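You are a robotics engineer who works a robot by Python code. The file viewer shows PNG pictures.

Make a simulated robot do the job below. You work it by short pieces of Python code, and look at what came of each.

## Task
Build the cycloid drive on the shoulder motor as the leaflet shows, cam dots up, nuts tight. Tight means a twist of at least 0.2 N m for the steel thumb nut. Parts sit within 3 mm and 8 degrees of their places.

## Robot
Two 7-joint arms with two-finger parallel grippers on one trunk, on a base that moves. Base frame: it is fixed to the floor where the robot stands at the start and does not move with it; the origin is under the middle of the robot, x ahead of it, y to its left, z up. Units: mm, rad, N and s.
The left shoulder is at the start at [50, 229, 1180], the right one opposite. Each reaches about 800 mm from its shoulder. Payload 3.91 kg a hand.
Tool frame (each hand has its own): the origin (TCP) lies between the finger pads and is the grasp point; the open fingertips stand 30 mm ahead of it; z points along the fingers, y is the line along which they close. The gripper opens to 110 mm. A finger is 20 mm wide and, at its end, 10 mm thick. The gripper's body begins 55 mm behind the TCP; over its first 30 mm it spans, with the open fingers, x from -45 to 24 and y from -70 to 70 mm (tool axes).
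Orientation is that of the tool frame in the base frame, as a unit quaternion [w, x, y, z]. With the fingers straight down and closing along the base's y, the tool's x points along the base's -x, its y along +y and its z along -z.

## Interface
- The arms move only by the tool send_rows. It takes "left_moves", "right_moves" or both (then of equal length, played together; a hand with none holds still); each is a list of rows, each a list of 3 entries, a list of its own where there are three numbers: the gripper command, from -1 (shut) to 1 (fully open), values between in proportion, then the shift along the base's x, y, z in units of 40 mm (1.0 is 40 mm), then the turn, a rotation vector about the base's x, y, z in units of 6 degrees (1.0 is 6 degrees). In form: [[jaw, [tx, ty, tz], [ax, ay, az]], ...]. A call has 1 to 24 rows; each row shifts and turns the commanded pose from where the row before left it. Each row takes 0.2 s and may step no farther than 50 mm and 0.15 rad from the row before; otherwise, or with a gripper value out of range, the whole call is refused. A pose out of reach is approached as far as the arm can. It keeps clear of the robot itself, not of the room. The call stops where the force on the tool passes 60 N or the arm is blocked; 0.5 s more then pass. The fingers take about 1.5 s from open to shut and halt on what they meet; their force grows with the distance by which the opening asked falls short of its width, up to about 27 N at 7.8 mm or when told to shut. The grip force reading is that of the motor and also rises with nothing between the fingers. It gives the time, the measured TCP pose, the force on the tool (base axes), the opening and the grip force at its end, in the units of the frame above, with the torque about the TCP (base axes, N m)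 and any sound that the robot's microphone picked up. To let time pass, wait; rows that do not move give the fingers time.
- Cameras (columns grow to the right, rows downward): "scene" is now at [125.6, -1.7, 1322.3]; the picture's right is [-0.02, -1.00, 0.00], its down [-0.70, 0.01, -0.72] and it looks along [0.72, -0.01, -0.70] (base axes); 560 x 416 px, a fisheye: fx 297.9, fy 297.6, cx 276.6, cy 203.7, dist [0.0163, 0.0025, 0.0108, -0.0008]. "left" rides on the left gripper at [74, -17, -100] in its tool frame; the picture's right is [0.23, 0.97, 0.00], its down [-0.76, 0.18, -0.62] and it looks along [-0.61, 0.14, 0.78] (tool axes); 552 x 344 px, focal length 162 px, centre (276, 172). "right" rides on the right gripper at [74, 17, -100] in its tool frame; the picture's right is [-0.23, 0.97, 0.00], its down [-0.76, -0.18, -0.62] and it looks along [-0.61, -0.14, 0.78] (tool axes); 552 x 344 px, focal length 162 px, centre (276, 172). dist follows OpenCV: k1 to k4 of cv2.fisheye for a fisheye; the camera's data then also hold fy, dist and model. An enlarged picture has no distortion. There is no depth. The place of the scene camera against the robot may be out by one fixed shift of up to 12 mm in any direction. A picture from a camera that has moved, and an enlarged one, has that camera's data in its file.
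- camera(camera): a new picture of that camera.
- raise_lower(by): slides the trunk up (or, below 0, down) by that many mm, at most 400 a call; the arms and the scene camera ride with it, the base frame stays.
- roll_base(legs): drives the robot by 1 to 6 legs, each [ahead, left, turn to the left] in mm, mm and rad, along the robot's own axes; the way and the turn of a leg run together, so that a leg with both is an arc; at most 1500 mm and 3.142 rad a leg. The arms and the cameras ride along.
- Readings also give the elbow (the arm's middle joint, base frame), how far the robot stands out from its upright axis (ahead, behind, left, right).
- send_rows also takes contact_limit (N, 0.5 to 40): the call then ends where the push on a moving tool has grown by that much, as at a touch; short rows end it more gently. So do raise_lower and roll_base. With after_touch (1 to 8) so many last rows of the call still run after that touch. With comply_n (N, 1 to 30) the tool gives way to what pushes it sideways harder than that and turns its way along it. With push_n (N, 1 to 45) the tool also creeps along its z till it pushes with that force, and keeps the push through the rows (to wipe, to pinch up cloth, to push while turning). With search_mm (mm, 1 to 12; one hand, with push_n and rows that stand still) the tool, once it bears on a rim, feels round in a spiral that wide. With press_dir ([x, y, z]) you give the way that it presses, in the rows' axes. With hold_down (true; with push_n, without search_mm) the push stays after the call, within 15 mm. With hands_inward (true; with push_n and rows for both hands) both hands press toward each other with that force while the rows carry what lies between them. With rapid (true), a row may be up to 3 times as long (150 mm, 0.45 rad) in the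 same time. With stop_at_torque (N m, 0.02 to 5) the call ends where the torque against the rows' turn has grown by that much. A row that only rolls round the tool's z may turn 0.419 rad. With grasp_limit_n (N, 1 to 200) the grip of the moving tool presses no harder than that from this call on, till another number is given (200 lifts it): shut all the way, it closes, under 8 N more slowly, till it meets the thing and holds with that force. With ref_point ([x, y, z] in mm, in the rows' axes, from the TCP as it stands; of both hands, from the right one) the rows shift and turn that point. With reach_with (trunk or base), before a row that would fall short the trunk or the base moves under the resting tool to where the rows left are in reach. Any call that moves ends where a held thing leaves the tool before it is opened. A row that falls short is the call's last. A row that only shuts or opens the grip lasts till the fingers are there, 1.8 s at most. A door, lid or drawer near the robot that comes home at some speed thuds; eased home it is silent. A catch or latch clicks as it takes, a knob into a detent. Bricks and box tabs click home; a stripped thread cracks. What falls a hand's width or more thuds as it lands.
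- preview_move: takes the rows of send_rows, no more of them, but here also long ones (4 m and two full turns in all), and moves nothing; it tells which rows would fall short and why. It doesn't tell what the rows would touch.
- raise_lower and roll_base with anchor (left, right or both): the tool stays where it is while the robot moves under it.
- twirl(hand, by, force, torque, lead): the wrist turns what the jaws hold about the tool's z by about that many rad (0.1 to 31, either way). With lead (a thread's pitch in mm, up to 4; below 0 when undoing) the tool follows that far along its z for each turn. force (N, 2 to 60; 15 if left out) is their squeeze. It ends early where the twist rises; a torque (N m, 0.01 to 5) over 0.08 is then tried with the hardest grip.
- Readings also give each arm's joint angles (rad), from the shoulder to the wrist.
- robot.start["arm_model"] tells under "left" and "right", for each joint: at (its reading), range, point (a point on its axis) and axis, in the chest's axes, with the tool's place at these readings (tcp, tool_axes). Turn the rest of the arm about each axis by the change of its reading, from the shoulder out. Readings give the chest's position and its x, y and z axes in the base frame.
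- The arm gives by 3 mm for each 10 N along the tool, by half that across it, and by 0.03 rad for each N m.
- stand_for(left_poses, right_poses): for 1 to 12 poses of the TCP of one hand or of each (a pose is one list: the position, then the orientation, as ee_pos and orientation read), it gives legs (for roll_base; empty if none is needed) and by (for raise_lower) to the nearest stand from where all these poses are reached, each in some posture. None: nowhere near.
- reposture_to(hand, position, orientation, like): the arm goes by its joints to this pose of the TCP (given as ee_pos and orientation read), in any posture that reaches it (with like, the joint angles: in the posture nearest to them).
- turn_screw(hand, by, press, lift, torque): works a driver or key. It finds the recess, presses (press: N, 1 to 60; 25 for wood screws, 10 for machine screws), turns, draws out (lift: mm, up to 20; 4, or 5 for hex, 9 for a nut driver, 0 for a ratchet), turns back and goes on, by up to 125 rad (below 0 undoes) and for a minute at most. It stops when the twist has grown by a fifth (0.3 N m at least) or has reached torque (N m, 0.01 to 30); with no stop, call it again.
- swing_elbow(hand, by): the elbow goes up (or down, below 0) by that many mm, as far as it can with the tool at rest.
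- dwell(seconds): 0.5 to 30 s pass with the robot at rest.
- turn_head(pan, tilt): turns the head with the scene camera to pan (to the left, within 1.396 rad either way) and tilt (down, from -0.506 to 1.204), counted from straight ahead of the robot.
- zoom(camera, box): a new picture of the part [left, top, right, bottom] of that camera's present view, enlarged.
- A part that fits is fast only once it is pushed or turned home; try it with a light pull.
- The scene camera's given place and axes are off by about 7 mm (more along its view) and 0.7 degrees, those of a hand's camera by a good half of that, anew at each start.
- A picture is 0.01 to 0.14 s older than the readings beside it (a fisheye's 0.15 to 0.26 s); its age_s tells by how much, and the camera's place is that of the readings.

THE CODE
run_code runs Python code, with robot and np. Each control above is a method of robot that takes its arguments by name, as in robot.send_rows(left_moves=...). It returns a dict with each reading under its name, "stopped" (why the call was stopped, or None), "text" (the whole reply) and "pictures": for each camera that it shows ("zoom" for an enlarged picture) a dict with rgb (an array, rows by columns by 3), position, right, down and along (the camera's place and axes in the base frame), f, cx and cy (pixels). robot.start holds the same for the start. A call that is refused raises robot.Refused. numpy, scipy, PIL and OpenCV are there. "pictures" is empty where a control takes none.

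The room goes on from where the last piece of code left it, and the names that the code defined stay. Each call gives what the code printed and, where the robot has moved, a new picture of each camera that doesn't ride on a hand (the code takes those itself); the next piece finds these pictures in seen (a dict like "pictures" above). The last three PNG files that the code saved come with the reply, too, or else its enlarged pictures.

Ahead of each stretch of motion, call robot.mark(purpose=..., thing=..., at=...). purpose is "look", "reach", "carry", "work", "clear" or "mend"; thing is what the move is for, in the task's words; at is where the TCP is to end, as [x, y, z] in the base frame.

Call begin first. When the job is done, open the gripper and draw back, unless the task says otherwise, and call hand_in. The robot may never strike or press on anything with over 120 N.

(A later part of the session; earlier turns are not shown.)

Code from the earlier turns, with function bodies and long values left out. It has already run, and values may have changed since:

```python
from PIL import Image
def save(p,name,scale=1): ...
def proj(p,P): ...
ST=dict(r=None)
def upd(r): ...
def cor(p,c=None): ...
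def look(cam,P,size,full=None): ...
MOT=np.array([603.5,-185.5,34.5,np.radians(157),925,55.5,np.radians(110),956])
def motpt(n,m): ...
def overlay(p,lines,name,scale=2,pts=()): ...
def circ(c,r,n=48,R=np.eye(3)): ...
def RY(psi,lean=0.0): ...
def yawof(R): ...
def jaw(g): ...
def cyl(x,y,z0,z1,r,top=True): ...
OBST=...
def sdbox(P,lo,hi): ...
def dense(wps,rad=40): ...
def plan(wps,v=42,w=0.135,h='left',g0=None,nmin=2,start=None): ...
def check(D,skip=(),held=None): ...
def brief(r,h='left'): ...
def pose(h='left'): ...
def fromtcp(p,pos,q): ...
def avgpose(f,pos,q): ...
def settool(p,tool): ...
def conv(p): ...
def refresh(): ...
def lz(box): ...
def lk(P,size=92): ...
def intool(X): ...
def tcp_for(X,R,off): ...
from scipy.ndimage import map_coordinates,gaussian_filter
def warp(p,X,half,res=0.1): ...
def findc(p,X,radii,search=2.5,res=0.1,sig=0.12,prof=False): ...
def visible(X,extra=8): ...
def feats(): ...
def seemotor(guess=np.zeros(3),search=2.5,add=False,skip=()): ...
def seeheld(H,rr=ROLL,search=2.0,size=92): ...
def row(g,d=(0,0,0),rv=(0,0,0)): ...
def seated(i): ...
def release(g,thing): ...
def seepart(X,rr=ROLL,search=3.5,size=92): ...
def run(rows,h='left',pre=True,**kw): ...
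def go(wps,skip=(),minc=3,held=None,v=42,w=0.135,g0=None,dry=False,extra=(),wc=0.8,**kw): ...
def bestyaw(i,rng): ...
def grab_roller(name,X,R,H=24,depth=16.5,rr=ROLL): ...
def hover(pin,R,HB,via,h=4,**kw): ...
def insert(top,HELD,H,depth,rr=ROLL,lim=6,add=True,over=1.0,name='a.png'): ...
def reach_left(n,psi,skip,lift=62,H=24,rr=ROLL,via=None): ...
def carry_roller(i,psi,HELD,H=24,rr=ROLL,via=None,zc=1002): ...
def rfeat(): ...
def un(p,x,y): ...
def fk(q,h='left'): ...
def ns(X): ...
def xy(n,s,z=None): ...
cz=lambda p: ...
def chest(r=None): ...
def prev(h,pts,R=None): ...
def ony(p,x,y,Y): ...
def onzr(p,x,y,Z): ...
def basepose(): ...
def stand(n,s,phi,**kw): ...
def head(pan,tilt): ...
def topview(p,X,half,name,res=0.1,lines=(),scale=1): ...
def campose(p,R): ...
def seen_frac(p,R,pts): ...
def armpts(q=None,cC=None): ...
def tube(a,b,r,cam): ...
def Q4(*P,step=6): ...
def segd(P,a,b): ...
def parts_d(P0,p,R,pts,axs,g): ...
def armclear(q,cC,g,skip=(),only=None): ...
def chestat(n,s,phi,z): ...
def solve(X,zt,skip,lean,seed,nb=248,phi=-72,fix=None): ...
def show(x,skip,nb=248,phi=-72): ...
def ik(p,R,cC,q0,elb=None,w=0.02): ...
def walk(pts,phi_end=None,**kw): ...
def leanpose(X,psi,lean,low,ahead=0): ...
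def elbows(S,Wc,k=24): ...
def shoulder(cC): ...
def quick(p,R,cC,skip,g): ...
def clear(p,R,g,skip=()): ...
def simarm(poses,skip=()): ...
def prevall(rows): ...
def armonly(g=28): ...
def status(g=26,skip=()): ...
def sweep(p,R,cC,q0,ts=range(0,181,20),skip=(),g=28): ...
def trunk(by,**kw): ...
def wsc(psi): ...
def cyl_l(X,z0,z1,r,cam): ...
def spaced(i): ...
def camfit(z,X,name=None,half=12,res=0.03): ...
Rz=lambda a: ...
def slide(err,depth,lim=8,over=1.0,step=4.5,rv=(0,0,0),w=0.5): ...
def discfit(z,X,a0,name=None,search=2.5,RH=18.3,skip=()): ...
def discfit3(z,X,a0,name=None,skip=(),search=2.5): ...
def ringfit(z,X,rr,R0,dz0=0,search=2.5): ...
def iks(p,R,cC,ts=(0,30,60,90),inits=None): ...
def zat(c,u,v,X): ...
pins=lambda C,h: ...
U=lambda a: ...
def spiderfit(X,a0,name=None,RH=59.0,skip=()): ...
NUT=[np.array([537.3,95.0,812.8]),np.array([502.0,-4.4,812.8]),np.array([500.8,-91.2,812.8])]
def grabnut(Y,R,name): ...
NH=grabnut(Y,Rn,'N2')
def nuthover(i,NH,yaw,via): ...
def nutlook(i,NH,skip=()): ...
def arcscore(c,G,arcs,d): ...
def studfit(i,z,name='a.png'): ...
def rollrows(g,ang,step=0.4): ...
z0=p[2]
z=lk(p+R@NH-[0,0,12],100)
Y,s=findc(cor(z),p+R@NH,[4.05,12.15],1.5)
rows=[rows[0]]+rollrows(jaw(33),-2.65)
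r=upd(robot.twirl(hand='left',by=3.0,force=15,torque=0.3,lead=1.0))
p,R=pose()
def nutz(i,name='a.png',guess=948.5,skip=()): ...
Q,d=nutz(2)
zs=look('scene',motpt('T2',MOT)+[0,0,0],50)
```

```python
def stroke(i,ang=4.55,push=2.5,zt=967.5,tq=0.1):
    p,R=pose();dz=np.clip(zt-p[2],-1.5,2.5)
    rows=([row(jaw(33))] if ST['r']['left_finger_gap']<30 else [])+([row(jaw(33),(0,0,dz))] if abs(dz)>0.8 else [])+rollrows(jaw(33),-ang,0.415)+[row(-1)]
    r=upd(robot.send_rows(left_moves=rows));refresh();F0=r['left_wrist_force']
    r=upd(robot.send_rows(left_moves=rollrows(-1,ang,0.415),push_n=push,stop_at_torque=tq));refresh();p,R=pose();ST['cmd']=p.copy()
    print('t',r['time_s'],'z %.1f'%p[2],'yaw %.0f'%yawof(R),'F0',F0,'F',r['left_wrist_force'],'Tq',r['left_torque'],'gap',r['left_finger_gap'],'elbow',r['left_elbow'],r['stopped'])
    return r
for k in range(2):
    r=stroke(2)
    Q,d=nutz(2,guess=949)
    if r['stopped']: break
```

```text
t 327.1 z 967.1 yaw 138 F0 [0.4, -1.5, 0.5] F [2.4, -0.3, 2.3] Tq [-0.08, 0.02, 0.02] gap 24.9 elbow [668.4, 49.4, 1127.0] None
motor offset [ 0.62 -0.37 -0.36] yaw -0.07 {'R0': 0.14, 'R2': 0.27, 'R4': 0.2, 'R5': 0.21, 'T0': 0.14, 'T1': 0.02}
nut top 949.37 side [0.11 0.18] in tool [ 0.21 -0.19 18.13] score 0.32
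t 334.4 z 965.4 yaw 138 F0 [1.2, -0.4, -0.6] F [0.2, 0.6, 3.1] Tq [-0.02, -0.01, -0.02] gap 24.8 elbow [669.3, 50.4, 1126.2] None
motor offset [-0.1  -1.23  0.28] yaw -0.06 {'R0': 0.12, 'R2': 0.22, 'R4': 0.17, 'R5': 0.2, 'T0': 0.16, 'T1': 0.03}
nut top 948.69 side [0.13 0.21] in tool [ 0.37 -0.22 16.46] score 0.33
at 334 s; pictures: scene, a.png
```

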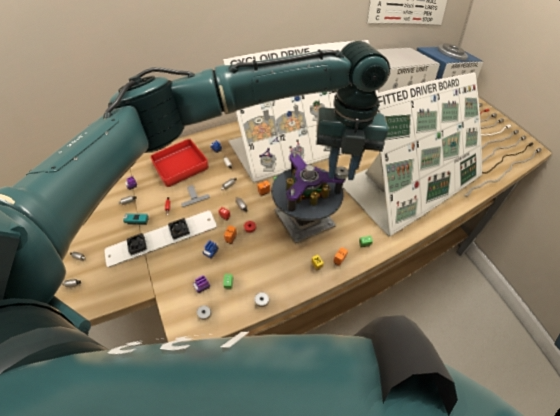

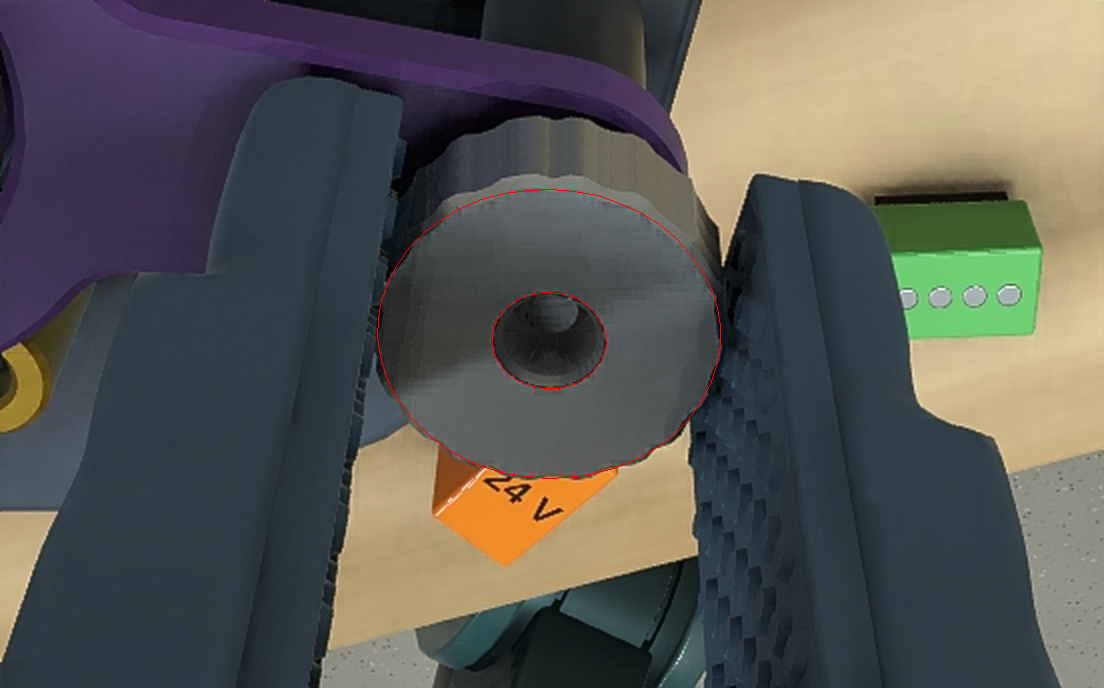

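```python
def stroke(i,ang=4.55,dz=0.0,tq=0.1,back=None):
    rows=[row(jaw(33))]+([row(jaw(33),(0,0,dz))] if abs(dz)>0.01 else [])+rollrows(jaw(33),-(back or ang),0.415)+[row(-1)]
    r=upd(robot.send_rows(left_moves=rows));refresh();F0=r['left_wrist_force']
    r=upd(robot.send_rows(left_moves=rollrows(-1,ang,0.415),stop_at_torque=tq));refresh();p,R=pose();ST['cmd']=p.copy()
    print('t',r['time_s'],'z %.1f'%p[2],'yaw %.0f'%yawof(R),'F0',F0,'F',r['left_wrist_force'],'Tq',r['left_torque'],'gap',r['left_finger_gap'],'elbow',r['left_elbow'],r['stopped'])
    return r
for k in range(4):
    r=stroke(2,dz=3.0 if k==0 else 0)
    Q,d=nutz(2,guess=947.5)
    if r['stopped'] or pose()[0][2]<964.5: break
zs=look('scene',motpt('T2',MOT)+[0,0,0],50);overlay(cor(zs),[],'b.png')
```

```text
t 340.8 z 967.1 yaw 138 F0 [0.4, -0.5, 0.4] F [0.9, -0.4, 0.5] Tq [-0.1, 0.11, 0.04] gap 24.5 elbow [672.1, 47.6, 1140.0] None
motor offset [ 1.42 -1.34  0.2 ] yaw -0.04 {'R0': 0.13, 'R2': 0.25, 'R4': 0.18, 'R5': 0.19, 'T0': 0.22, 'T1': 0.06}
nut top 948.17 side [0.1  0.17] in tool [ 0.21 -0.18 18.71] score 0.35
t 347.0 z 968.2 yaw 139 F0 [-2.3, 1.8, -0.5] F [-0.7, 0.4, -0.5] Tq [-0.11, 0.12, -0.02] gap 24.6 elbow [669.3, 49.8, 1138.6] None
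motor offset [-0.11 -0.79  1.18] yaw 0.01 {'R0': 0.18, 'R2': 0.19, 'R4': 0.19, 'R5': 0.19, 'T0': 0.08, 'T1': 0.04}
nut top 946.81 side [0.09 0.16] in tool [ 0.14 -0.15 20.25] score 0.35
t 351.9 z 967.1 yaw -32 F0 [0.3, 0.2, 0.4] F [-0.9, 0.7, 0.3] Tq [0.13, -0.1, -0.05] gap 24.5 elbow [661.3, 48.8, 1105.4] stopped in row 5 (left hand): the torque grew by the amount asked; the commanded pose is now the measured one
motor offset [ 0.02 -0.64 -0.36] yaw -0.22 {'R0': 0.25, 'R6': 0.08, 'T0': 0.13}
nut top 947.43 side [-0.01 -0.04] in tool [-0.61 -0.17 20.06] score 0.42
at 352 s; pictures: scene, a.png, b.png
```

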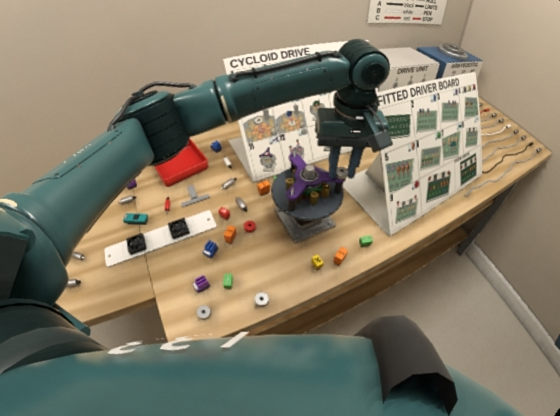

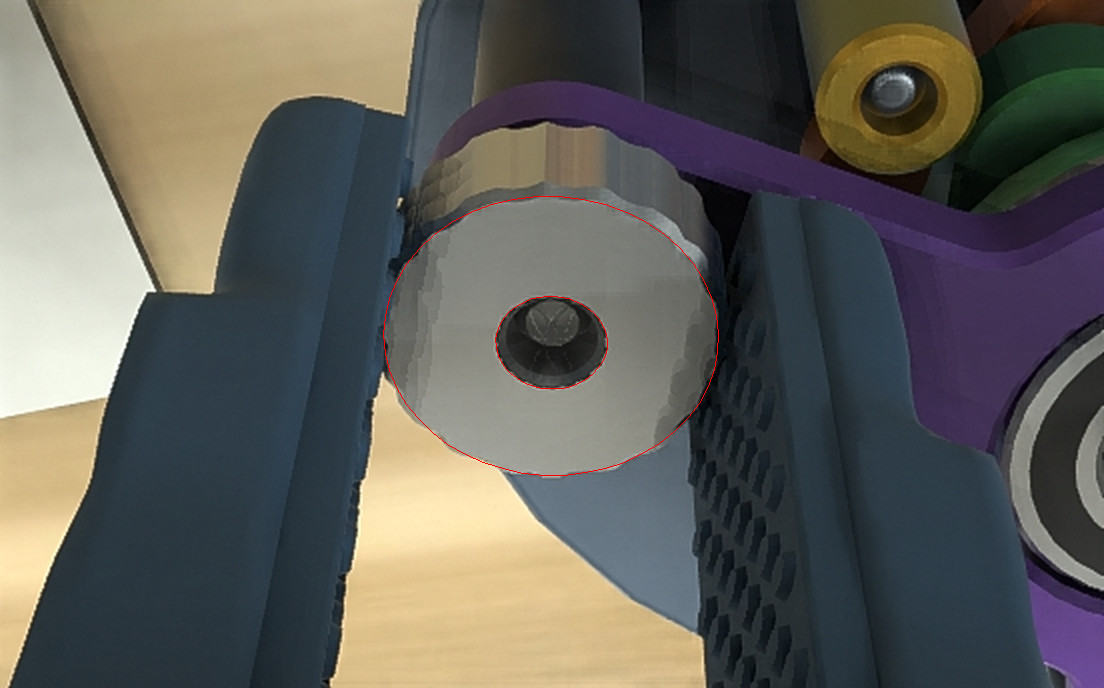

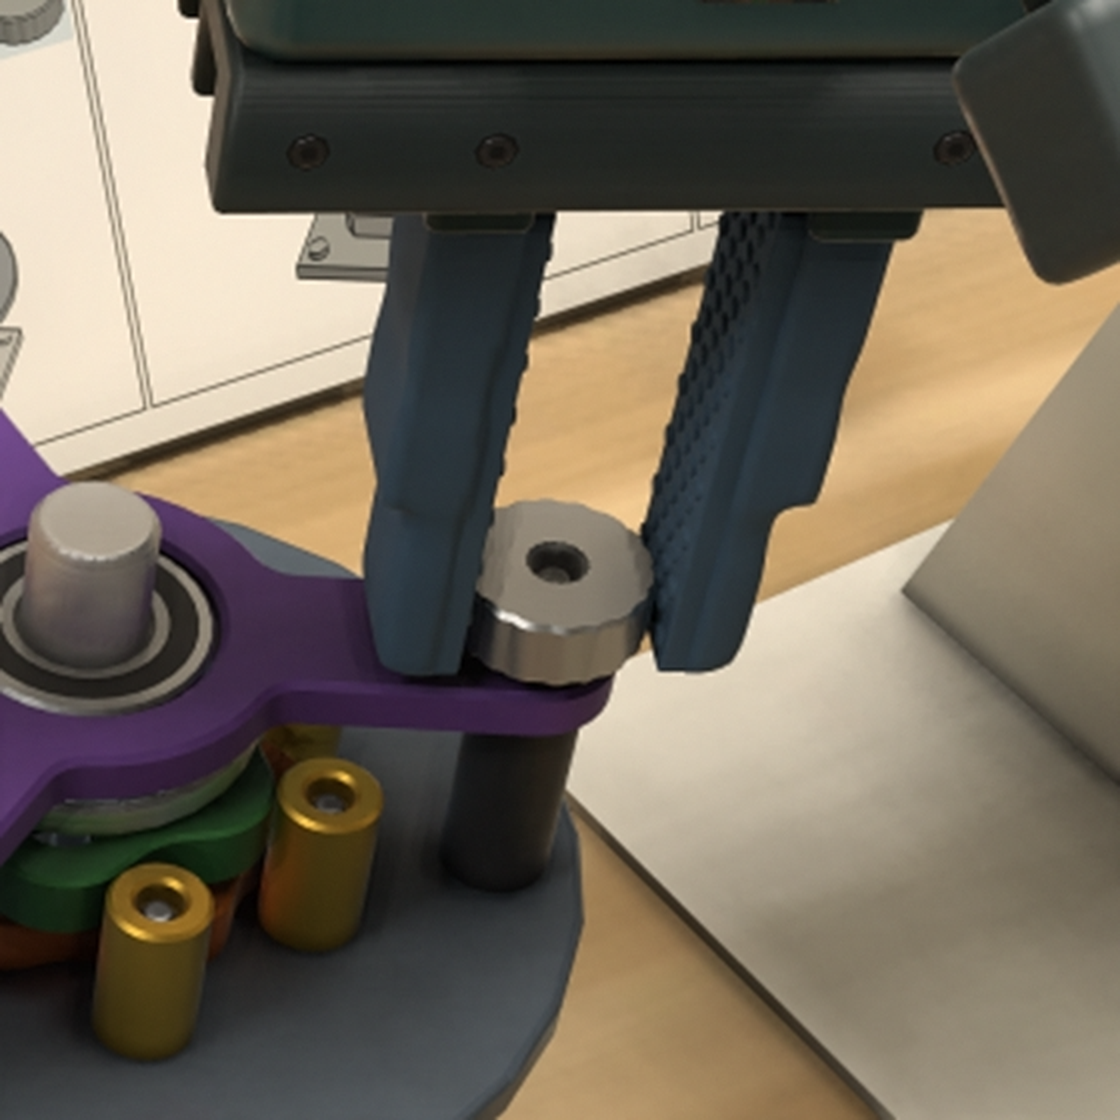

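```python
def tw(by,force=25,torque=0.32):
    r=upd(robot.twirl(hand='left',by=by,force=force,torque=torque,lead=1.0));refresh();ST['cmd']=pose()[0].copy();print(brief(r))
    keys=('time_s','left_','right_','trunk','robot x','stands','chest','head');print([l for l in r['text'].split('\n') if not l.startswith(keys)]);return r
r=tw(3.2)
Q,d=nutz(2,guess=947)
```

```text
t 360.4 pos [572.3, -234.9, 966.5] yaw 144.5 tilt [ 0.8 -0.5] F [-0.3, -0.2, 0.4] Tq [0.0, -0.02, 0.01] gap 38.3 grip 0.1 q [1.295, 0.241, -1.197, 1.306, 1.211, -1.78, -1.815] | left_mean force: [0.27, 0.21, 0.24] | stops so far: 1 | fingers rolled: 3.194 | strokes: 2
['stops so far: 1', 'fingers rolled: 3.194', 'strokes: 2']
motor offset [-0.17 -0.96 -0.14] yaw -0.00 {'R0': 0.18, 'R2': 0.2, 'R4': 0.19, 'R5': 0.16, 'T0': 0.15, 'T1': 0.04}
nut top 947.06 side [0.06 0.12] in tool [-0.02 -0.18 19.86] score 0.34
at 360 s; pictures: scene, a.png
```

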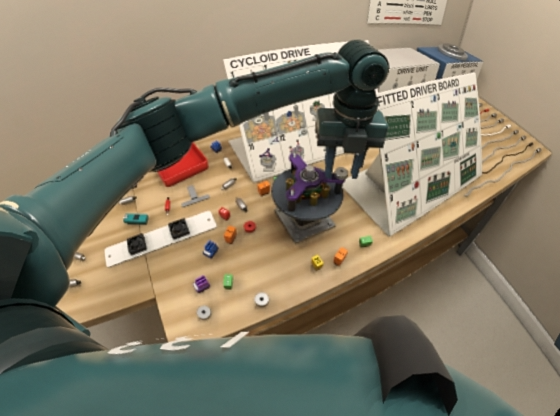

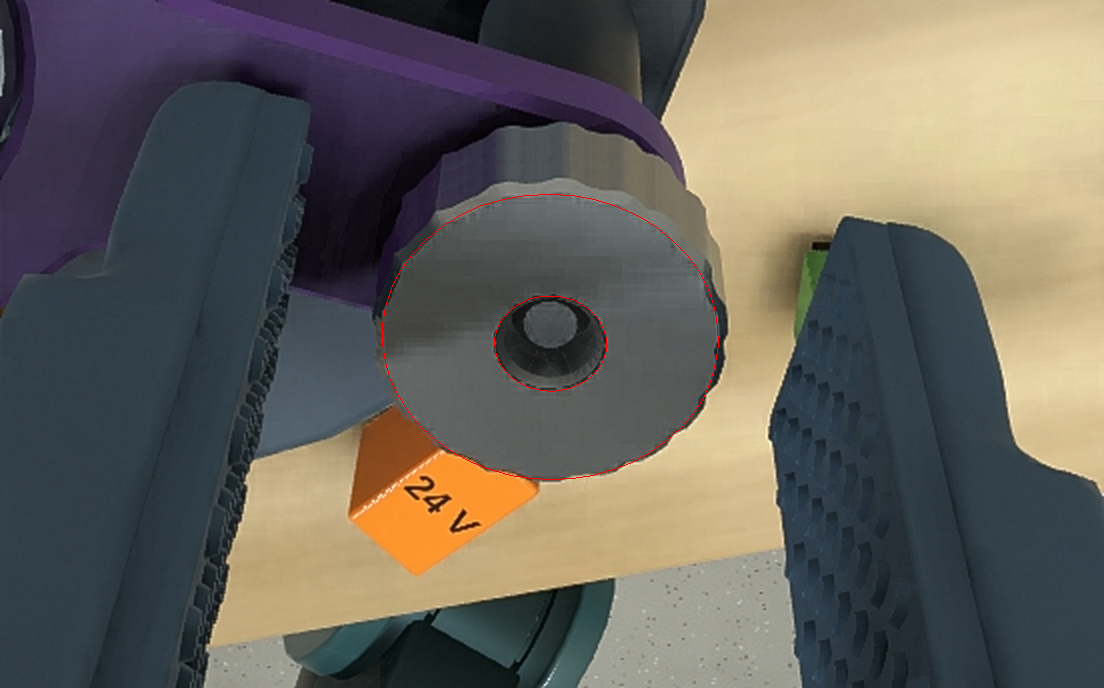

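```python
def nutdepth(i,guess=946.5):
    T=motpt('T%d'%i,MOT);X=np.r_[T[:2],guess];z=lk(X,92);c=cor(z);Y,s=findc(c,X,[4.05,12.15],3.5);o=c['position'];v=(Y-o)[:2]/(o[2]-Y[2])
    best=max((findc(c,Y-np.r_[v*h*(o[2]-Y[2])/(o[2]-Y[2]+h),0],[2.0*(o[2]-Y[2])/(o[2]-Y[2]+h)],0.2)[::-1]+(h,) for h in np.arange(-1,5,0.5)),key=lambda b:b[0])
    off=(Y-best[1])[:2]@v/np.linalg.norm(v);h=off*(o[2]-Y[2])/(np.linalg.norm((Y-o)[:2])-off);print('   nut top above stud tip %.2f (score %.2f)'%(h,best[0]));overlay(c,[circ(Y,4.05),circ(best[1],2)],'a.png');return h
def level(g):
    p,R=pose();zt=R[:,2];return row(g,(0,0,0),np.degrees(np.cross(zt,[0,0,-1.])))
def stroke(i,ang=4.55,dz=0.0,tq=0.15,back=None,lev=False):
    rows=([row(jaw(33))] if ST['r']['left_finger_gap']<30 else [])
    if abs(dz)>0.01 or lev:
        l=level(jaw(33)) if lev else row(jaw(33));l[1]=[0,0,dz/40];rows.append(l)
    zt=np.array([0,0,-1.]) if lev else pose()[1][:,2];b=back or ang;n=int(np.ceil(b/0.415))
    rows+=[row(jaw(33),(0,0,0),-zt*np.degrees(b/n))]*n+[row(-1)]
    r=upd(robot.send_rows(left_moves=rows));refresh();F0=r['left_wrist_force']
    r=upd(robot.send_rows(left_moves=rollrows(-1,ang,0.415),stop_at_torque=tq));refresh();p,R=pose();ST['cmd']=p.copy()
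    print('t',r['time_s'],'z %.1f'%p[2],'yaw %.0f'%yawof(R),'tilt',np.degrees(R[:2,2]),'F0',F0,'F',r['left_wrist_force'],'Tq',r['left_torque'],'elbow',r['left_elbow'],r['stopped'])
    return r
h=nutdepth(2)
for k in range(4):
    r=stroke(2,back=4.45 if k==0 else None,lev=k==0)
    h2=nutdepth(2)
    if r['stopped'] or pose()[0][2]<964.5 or h-h2<0.3: break
    h=h2
```

```text
nut top above stud tip 2.66 (score 0.63)
t 364.5 z 968.6 yaw 24 tilt [0.05 0.13] F0 [-1.3, 0.3, 1.1] F [0.0, 0.9, 0.4] Tq [0.02, 0.01, -0.02] elbow [652.9, 46.8, 1092.0] stopped in row 3 (left hand): the torque grew by the amount asked; the commanded pose is now the measured one
   nut top above stud tip 2.54 (score 0.51)
at 364 s; pictures: scene, a.png
```

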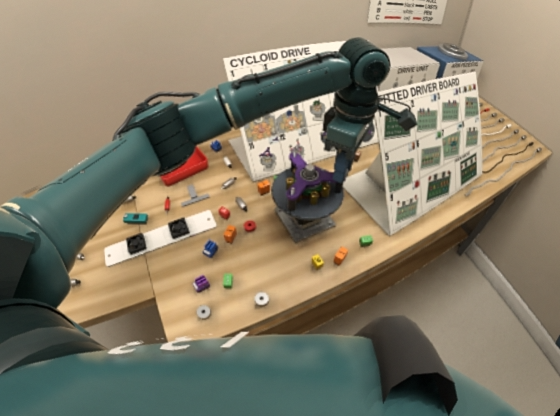

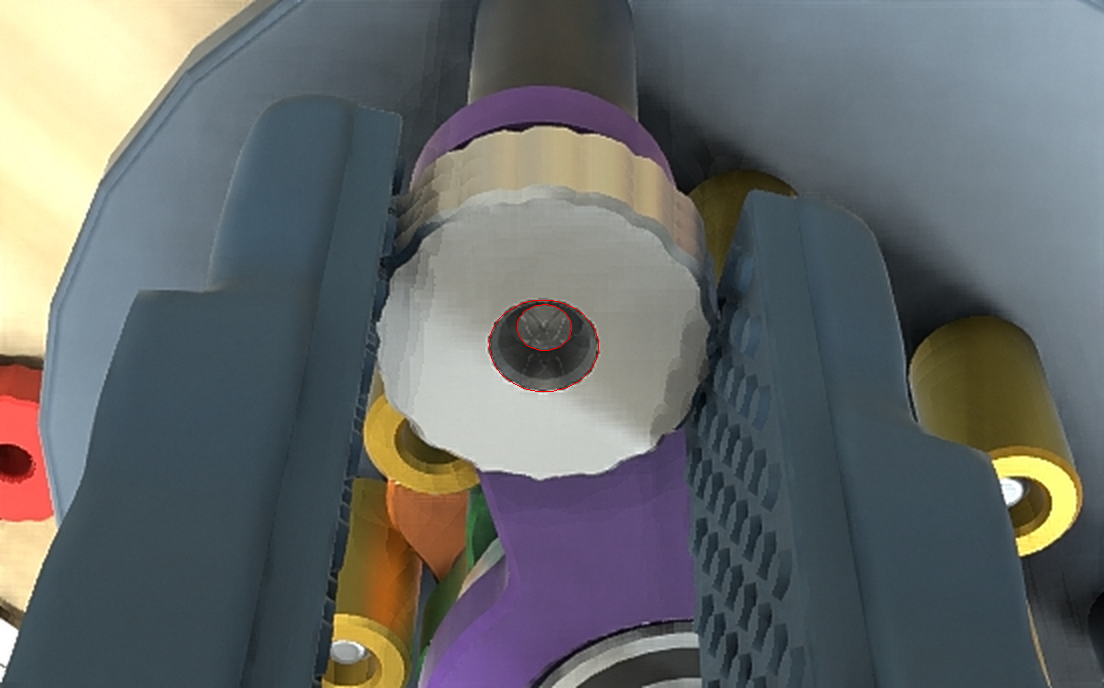

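```python
r=tw(4.2)
h=nutdepth(2)
```

```text
t 373.4 pos [573.3, -233.6, 966.1] yaw 143.3 tilt [-0.11  0.04] F [-0.3, -0.2, 0.3] Tq [0.01, 0.02, 0.02] gap 38.4 grip 0.1 q [1.299, 0.232, -1.18, 1.288, 1.218, -1.798, -1.85] | left_mean force: [0.49, 0.08, 0.28] | stops so far: 1 | fingers rolled: 4.206 | strokes: 2
['stops so far: 1', 'fingers rolled: 4.206', 'strokes: 2']
   nut top above stud tip 2.71 (score 0.62)
at 373 s; pictures: scene, a.png
```

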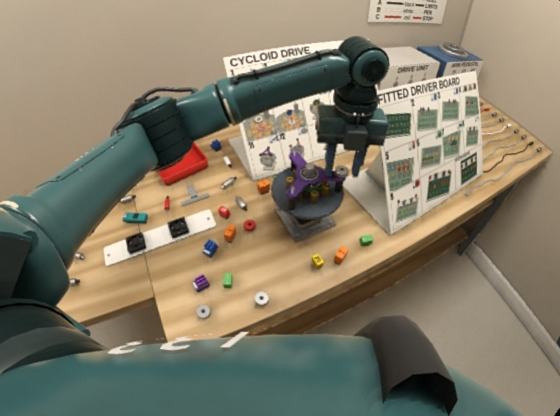

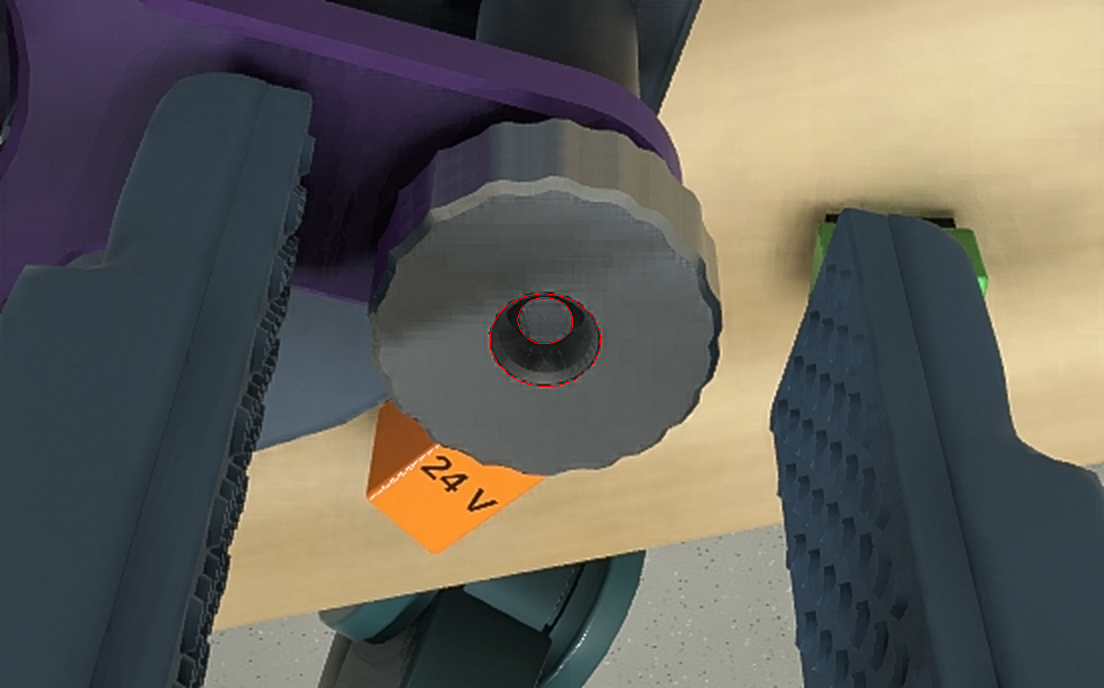

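```python
rows=rollrows(jaw(33),-0.8,0.415)+[row(-1)]
r=upd(robot.send_rows(left_moves=rows));refresh();print(brief(r));y0=yawof(pose()[1])
def knurl(i,guess=947.0):
    T=motpt('T%d'%i,MOT);X=np.r_[T[:2],guess];z=lk(X,92);c=cor(z);Y,s=findc(c,X,[4.05,12.15],3.5);b=np.degrees(np.arctan2(*(c['position']-Y)[1::-1]))
    G=gaussian_filter(np.log(z['rgb'].astype(float).mean(-1)+12),0.7);A=np.r_[np.arange(-45,45,1.),np.arange(140,220,1.)]+b;rs=np.arange(11.6,12.9,0.02);rad=[]
    for a in A:
        uv=proj(c,Y+rs[:,None]*U(a));v=map_coordinates(G,[uv[:,1]-.5,uv[:,0]-.5],order=1);rad.append(rs[np.argmax(np.abs(np.gradient(v)))])
    rad=np.array(rad);rad-=rad.mean();out={n:np.sum(rad*np.exp(1j*n*np.radians(A)))/len(A) for n in(16,18,20,24)};n=max(out,key=lambda k:abs(out[k]))
    print('   knurl n',n,'amp %.2f'%abs(out[n]),'phase %.1f deg'%(np.degrees(np.angle(out[n]))/n));return z
za=knurl(2)
for k in range(3):
    r=upd(robot.send_rows(left_moves=rollrows(-1,0.08,0.04)));refresh();print('yaw',round(yawof(pose()[1])-y0,1),'Tq',r['left_torque'],'F',r['left_wrist_force'],'gap',r['left_finger_gap'],r['left_grip_force'])
zb=knurl(2)
```

```text
t 374.7 pos [572.4, -234.1, 965.7] yaw -170.6 tilt [-0.24  0.1 ] F [0.1, 3.4, 0.2] Tq [0.03, -0.02, -0.02] gap 24.9 grip 27.3 q [1.286, 0.23, -1.168, 1.288, 1.204, -1.803, -1.051] | left joints allow a turn about the tool's z of: [1.92, -4.189] | stops so far: 1
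   knurl n 18 amp 0.08 phase -6.5 deg
yaw -4.8 Tq [0.05, -0.01, 0.06] F [-0.6, 2.5, 1.6] gap 24.6 26.7
yaw -9.0 Tq [0.12, 0.03, 0.14] F [-0.3, 4.5, 0.2] gap 24.6 26.7
yaw 346.6 Tq [0.2, -0.03, 0.21] F [-1.5, 4.4, -0.2] gap 24.4 26.8
   knurl n 16 amp 0.08 phase -6.2 deg
at 377 s; pictures: scene, 1271_zoom.png, 1278_zoom.png
```

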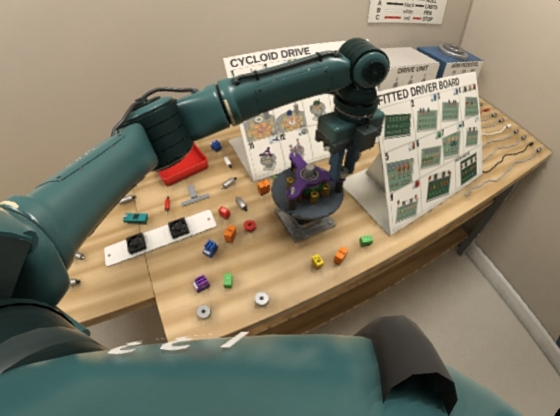

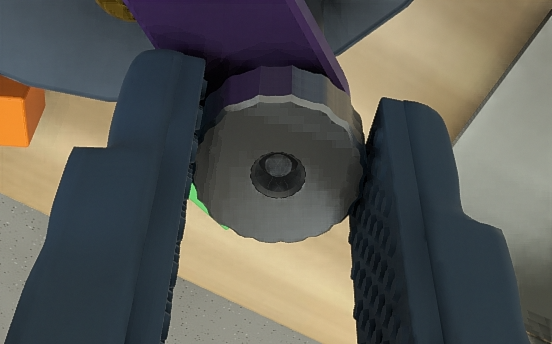

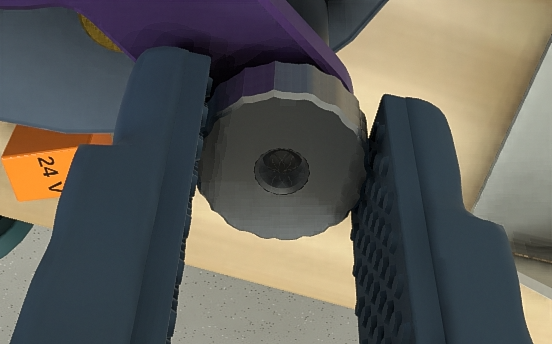

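```python
ims=[]
def knurlpic(i,guess=947.0):
    T=motpt('T%d'%i,MOT);X=np.r_[T[:2],guess];z=lk(X,92);Y,s=findc(cor(z),X,[4.05,12.15],3.5);return np.array(topview(z,Y,15,None,res=0.07))
ims.append(knurlpic(2))
for k in range(4):
    r=upd(robot.send_rows(left_moves=rollrows(-1,0.07,0.035)));refresh();print('yaw',round((yawof(pose()[1])-y0+180)%360-180,1),'Tq',r['left_torque'],'F',r['left_wrist_force'],'gap',r['left_finger_gap'],r['left_grip_force'],[l for l in r['text'].split('\n') if 'sound' in l or 'heard' in l])
    if k%2: ims.append(knurlpic(2))
Image.fromarray(np.hstack(ims)).save('a.png')
```

```text
yaw -17.4 Tq [0.1, 0.0, 0.29] F [-0.4, 4.4, 0.0] gap 24.3 27.1 []
yaw -21.4 Tq [0.05, 0.02, 0.22] F [-0.6, 2.5, -0.1] gap 25.0 27.1 []
yaw -25.6 Tq [0.13, 0.03, 0.19] F [-0.2, 3.1, 0.1] gap 24.8 26.7 []
yaw -29.6 Tq [0.08, -0.02, 0.16] F [0.7, 3.8, -0.1] gap 25.1 27.6 []
at 379 s; pictures: scene, a.png
```

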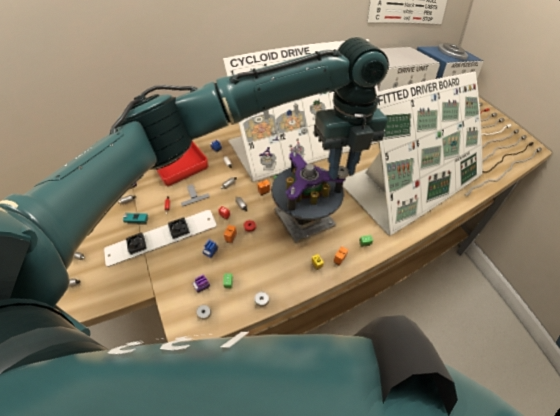

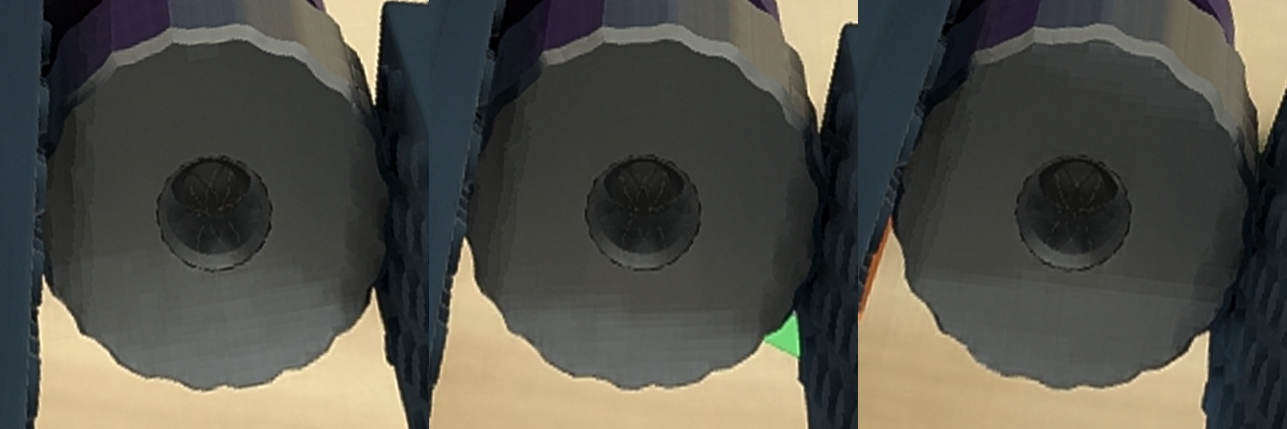

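```python
ST['cmd']=pose()[0].copy();release(36,'steel thumb nut')
T2=motpt('T2',MOT);OBST['nut2']=cyl(T2[0],T2[1],936,947.2,13)
p,R0=pose();y=yawof(R0)%360-360;print(y);Rn=RY(-70);hv=NUT[1]+[0,0,47]
wps=[(p+[0,0,30],RY(y),36,16),(np.array([530,-110,995.]),RY(y+75),40,50),(hv+[2,-12,45],Rn,40,28),(hv,Rn,40)]
go(wps,g0=36,skip=('N1','nut2','T2'),dry=True)
robot.mark(purpose='reach',thing='steel thumb nut',at=[float(x) for x in NUT[1]+[0,0,21]])
go(wps,g0=36,skip=('N1','nut2','T2'),v=38,minc=2,w=0.14)
z=lk(NUT[1],92);Y,s=findc(cor(z),np.r_[NUT[1][:2],813.6],[4.05,12.15],3.5);print(Y,s);overlay(cor(ST['f']),[circ(Y,12.2)],'a.png')
```

```text
t 379.8 pos [571.4, -234.0, 965.4] yaw 159.3 tilt [-0.07  0.25] F [-0.6, -0.3, -0.5] Tq [0.03, -0.03, 0.01] gap 35.9 grip 0.0 q [1.311, 0.234, -1.206, 1.281, 1.239, -1.782, -1.567] | left_mean force: [0.31, 1.07, 0.29] | left joints allow a turn about the tool's z of: [1.396, -4.712] | stops so far: 1
   cam-tool [ 571.41 -235.12  965.98] yaw 159.32 tilt [-0.12  0.24] move err [-0.79 -1.37 -0.53]
   cmd-meas [0.55 0.96 0.37]
-200.6804584981912
21 rows; clear [(3.6, 'spider', 'tip', (572.0, -234.0, 966.0)), (13.3, 'bearing', 'tip', (572.0, -234.0, 966.0)), (15.2, 'sp2', 'tip', (572.0, -234.0, 966.0)), (21.8, 'stub', 'tip', (572.0, -235.0, 975.0))]
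every row is in reach
21 rows; clear [(3.6, 'spider', 'tip', (572.0, -234.0, 966.0)), (13.3, 'bearing', 'tip', (572.0, -234.0, 966.0)), (15.2, 'sp2', 'tip', (572.0, -234.0, 966.0)), (21.8, 'stub', 'tip', (572.0, -235.0, 975.0))]
t 384.5 pos [501.1, -5.0, 860.5] yaw -69.8 tilt [0.16 0.03] F [-0.2, -0.2, -1.3] Tq [0.02, -0.03, 0.0] gap 40.0 grip 0.0 q [1.049, 0.73, -1.504, 2.253, 1.091, -1.595, 1.255] | left joints allow a turn about the tool's z of: [4.538, -1.92] | stops so far: 1
   cam-tool [500.42  -4.85 861.08] yaw -69.85 tilt [0.15 0.03] move err [-1.14  0.32  1.58]
   cmd-meas [ 1.18  0.45 -0.84]
[502.68  -4.68 813.6 ] 0.4966960766955861
at 384 s; pictures: scene, a.png
```

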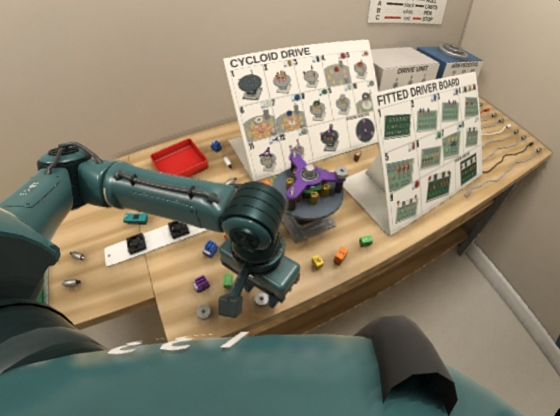

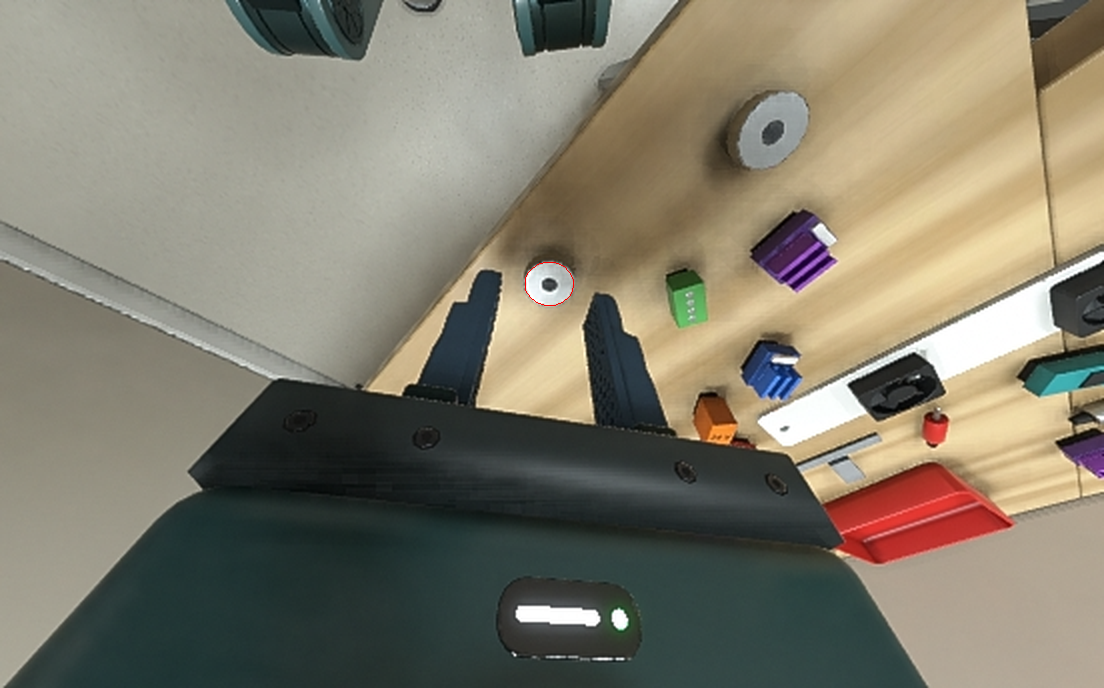

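```python
NH=grabnut(Y,Rn,'N1');p,R0=pose()
T=nuthover(1,NH,10,[(p+[6,-4,75],RY(-62),0,35),(np.array([590,-85,1008.]),RY(-25),0,60)])
err=nutlook(1,NH,skip=('T2',))
save(ST['f'],'c.png')
```

```text
4 rows; clear [(66.8, 'N0', 'fing', (503.0, -5.0, 834.0)), (92.4, 'plate', 'body', (503.0, -5.0, 836.0)), (96.0, 'spider', 'body', (503.0, -5.0, 836.0))]
t 386.2 pos [503.8, -4.0, 832.9] yaw -69.9 tilt [0.07 0.09] F [-0.8, 0.0, 0.6] Tq [0.02, 0.02, 0.02] gap 24.4 grip 26.4 q [1.0, 0.737, -1.539, 2.208, 1.025, -1.541, 1.222] | left joints allow a turn about the tool's z of: [4.538, -2.094] | stops so far: 1
   cam-tool [503.64  -4.05 834.01] yaw -69.92 tilt [0.1  0.13] move err [ 1.55  0.85 -0.52]
   cmd-meas [-0.26 -0.28 -0.23]
  peaks [(2.95, 0.14), (3.75, 0.2), (4.1, 0.52), (12.3, 0.24), (12.7, 0.16), (12.8, 0.16), (12.9, 0.16), (13.0, 0.17)]
held [-0.61  0.04 20.4 ] 0.37
14 rows; clear [(12.8, 'T1', 'tip', (667.0, -198.0, 984.0)), (20.9, 'spider', 'tip', (667.0, -198.0, 984.0)), (28.1, 'T0', 'tip', (592.0, -92.0, 999.0)), (29.2, 'stub', 'tip', (637.0, -154.0, 1008.0))]
t 389.4 pos [666.5, -199.3, 983.4] yaw 9.8 tilt [ 0.12 -0.1 ] F [0.3, 0.5, -0.6] Tq [0.02, 0.01, 0.01] gap 24.3 grip 27.1 q [1.396, 0.464, -1.285, 1.304, 1.361, -1.724, 1.943] | left joints allow a turn about the tool's z of: [4.887, -1.047] | stops so far: 1
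   cam-tool [ 667.19 -199.35  984.25] yaw 9.80 tilt [ 0.11 -0.16] move err [-0.11 -1.41  0.48]
   cmd-meas [-0.1   0.79 -0.5 ]
motor offset [ 0.18 -1.13 -0.41] yaw -0.04 {'R0': 0.2, 'R2': 0.18, 'R4': 0.22, 'R5': 0.31, 'R6': 0.13, 'T0': 0.05}
held [-0.61  0.04 20.4 ] err [ 0.05  0.11 -6.08]
at 389 s; pictures: scene, a.png, b.png, c.png
```

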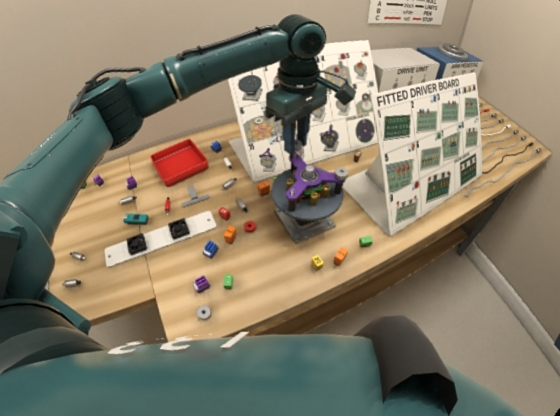

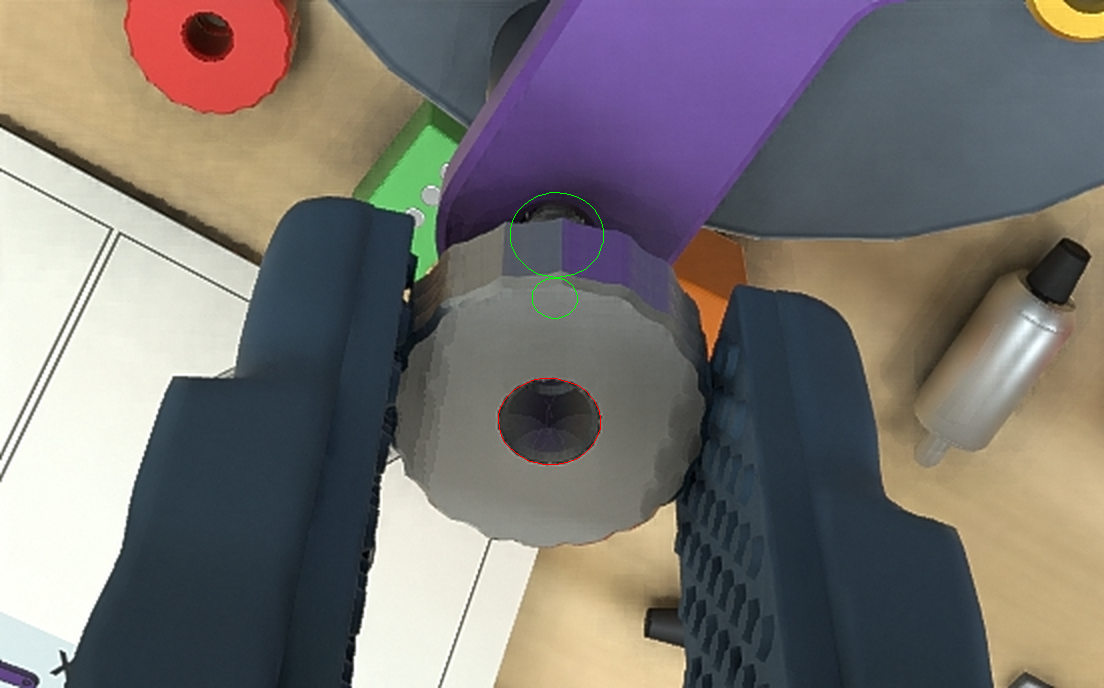

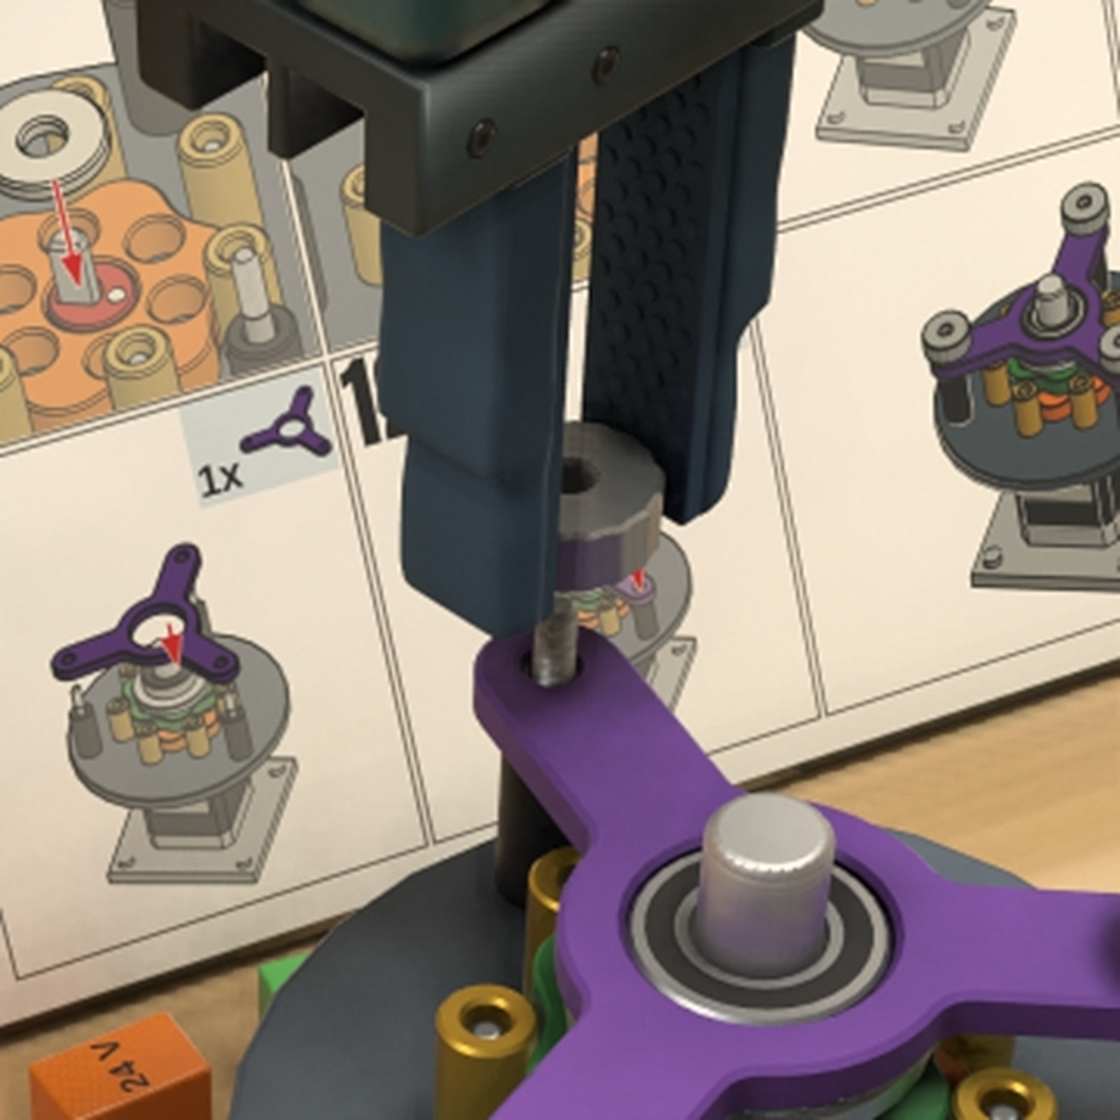

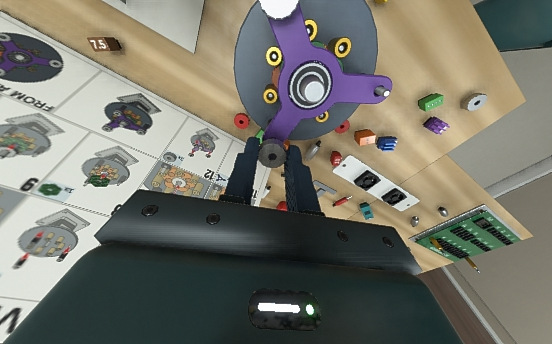

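```python
r=slide(err,8.6,lim=5,over=0,step=2.5,w=0.4)
T1=motpt('T1',MOT);d=seemotor(skip=('T1','T2'));p,R=pose();print('nut vs stud',T1+d-(p+R@(NH+[0,0,13.8])))
zs=look('scene',T2+[0,0,-8],30);overlay(cor(zs),[],'a.png')
zs=look('scene',T1+[0,0,0],40);overlay(cor(zs),[],'b.png')
```

```text
applied [ 0.09 -0.2  -5.88]
t 391.2 pos [667.6, -199.2, 970.7] yaw 9.8 tilt [ 0.01 -0.11] F [1.4, -0.1, 2.0] Tq [0.08, 0.01, 0.03] gap 24.3 grip 27.0 q [1.372, 0.464, -1.292, 1.3, 1.346, -1.702, 1.937] | left joints allow a turn about the tool's z of: [4.887, -1.047] | stops so far: 1
   cam-tool [ 668.18 -198.81  971.13] yaw 9.76 tilt [ 0.04 -0.08] move err [0.91 0.75 1.35]
   cmd-meas [-1.01  0.04 -1.85]
motor offset [ 0.53 -0.84  0.51] yaw -0.07 {'R0': 0.17, 'R2': 0.17, 'R4': 0.22, 'R5': 0.3, 'R6': 0.17, 'T0': 0.06}
nut vs stud [-0.58 -0.14  7.97]
at 391 s; pictures: scene, a.png, b.png
```

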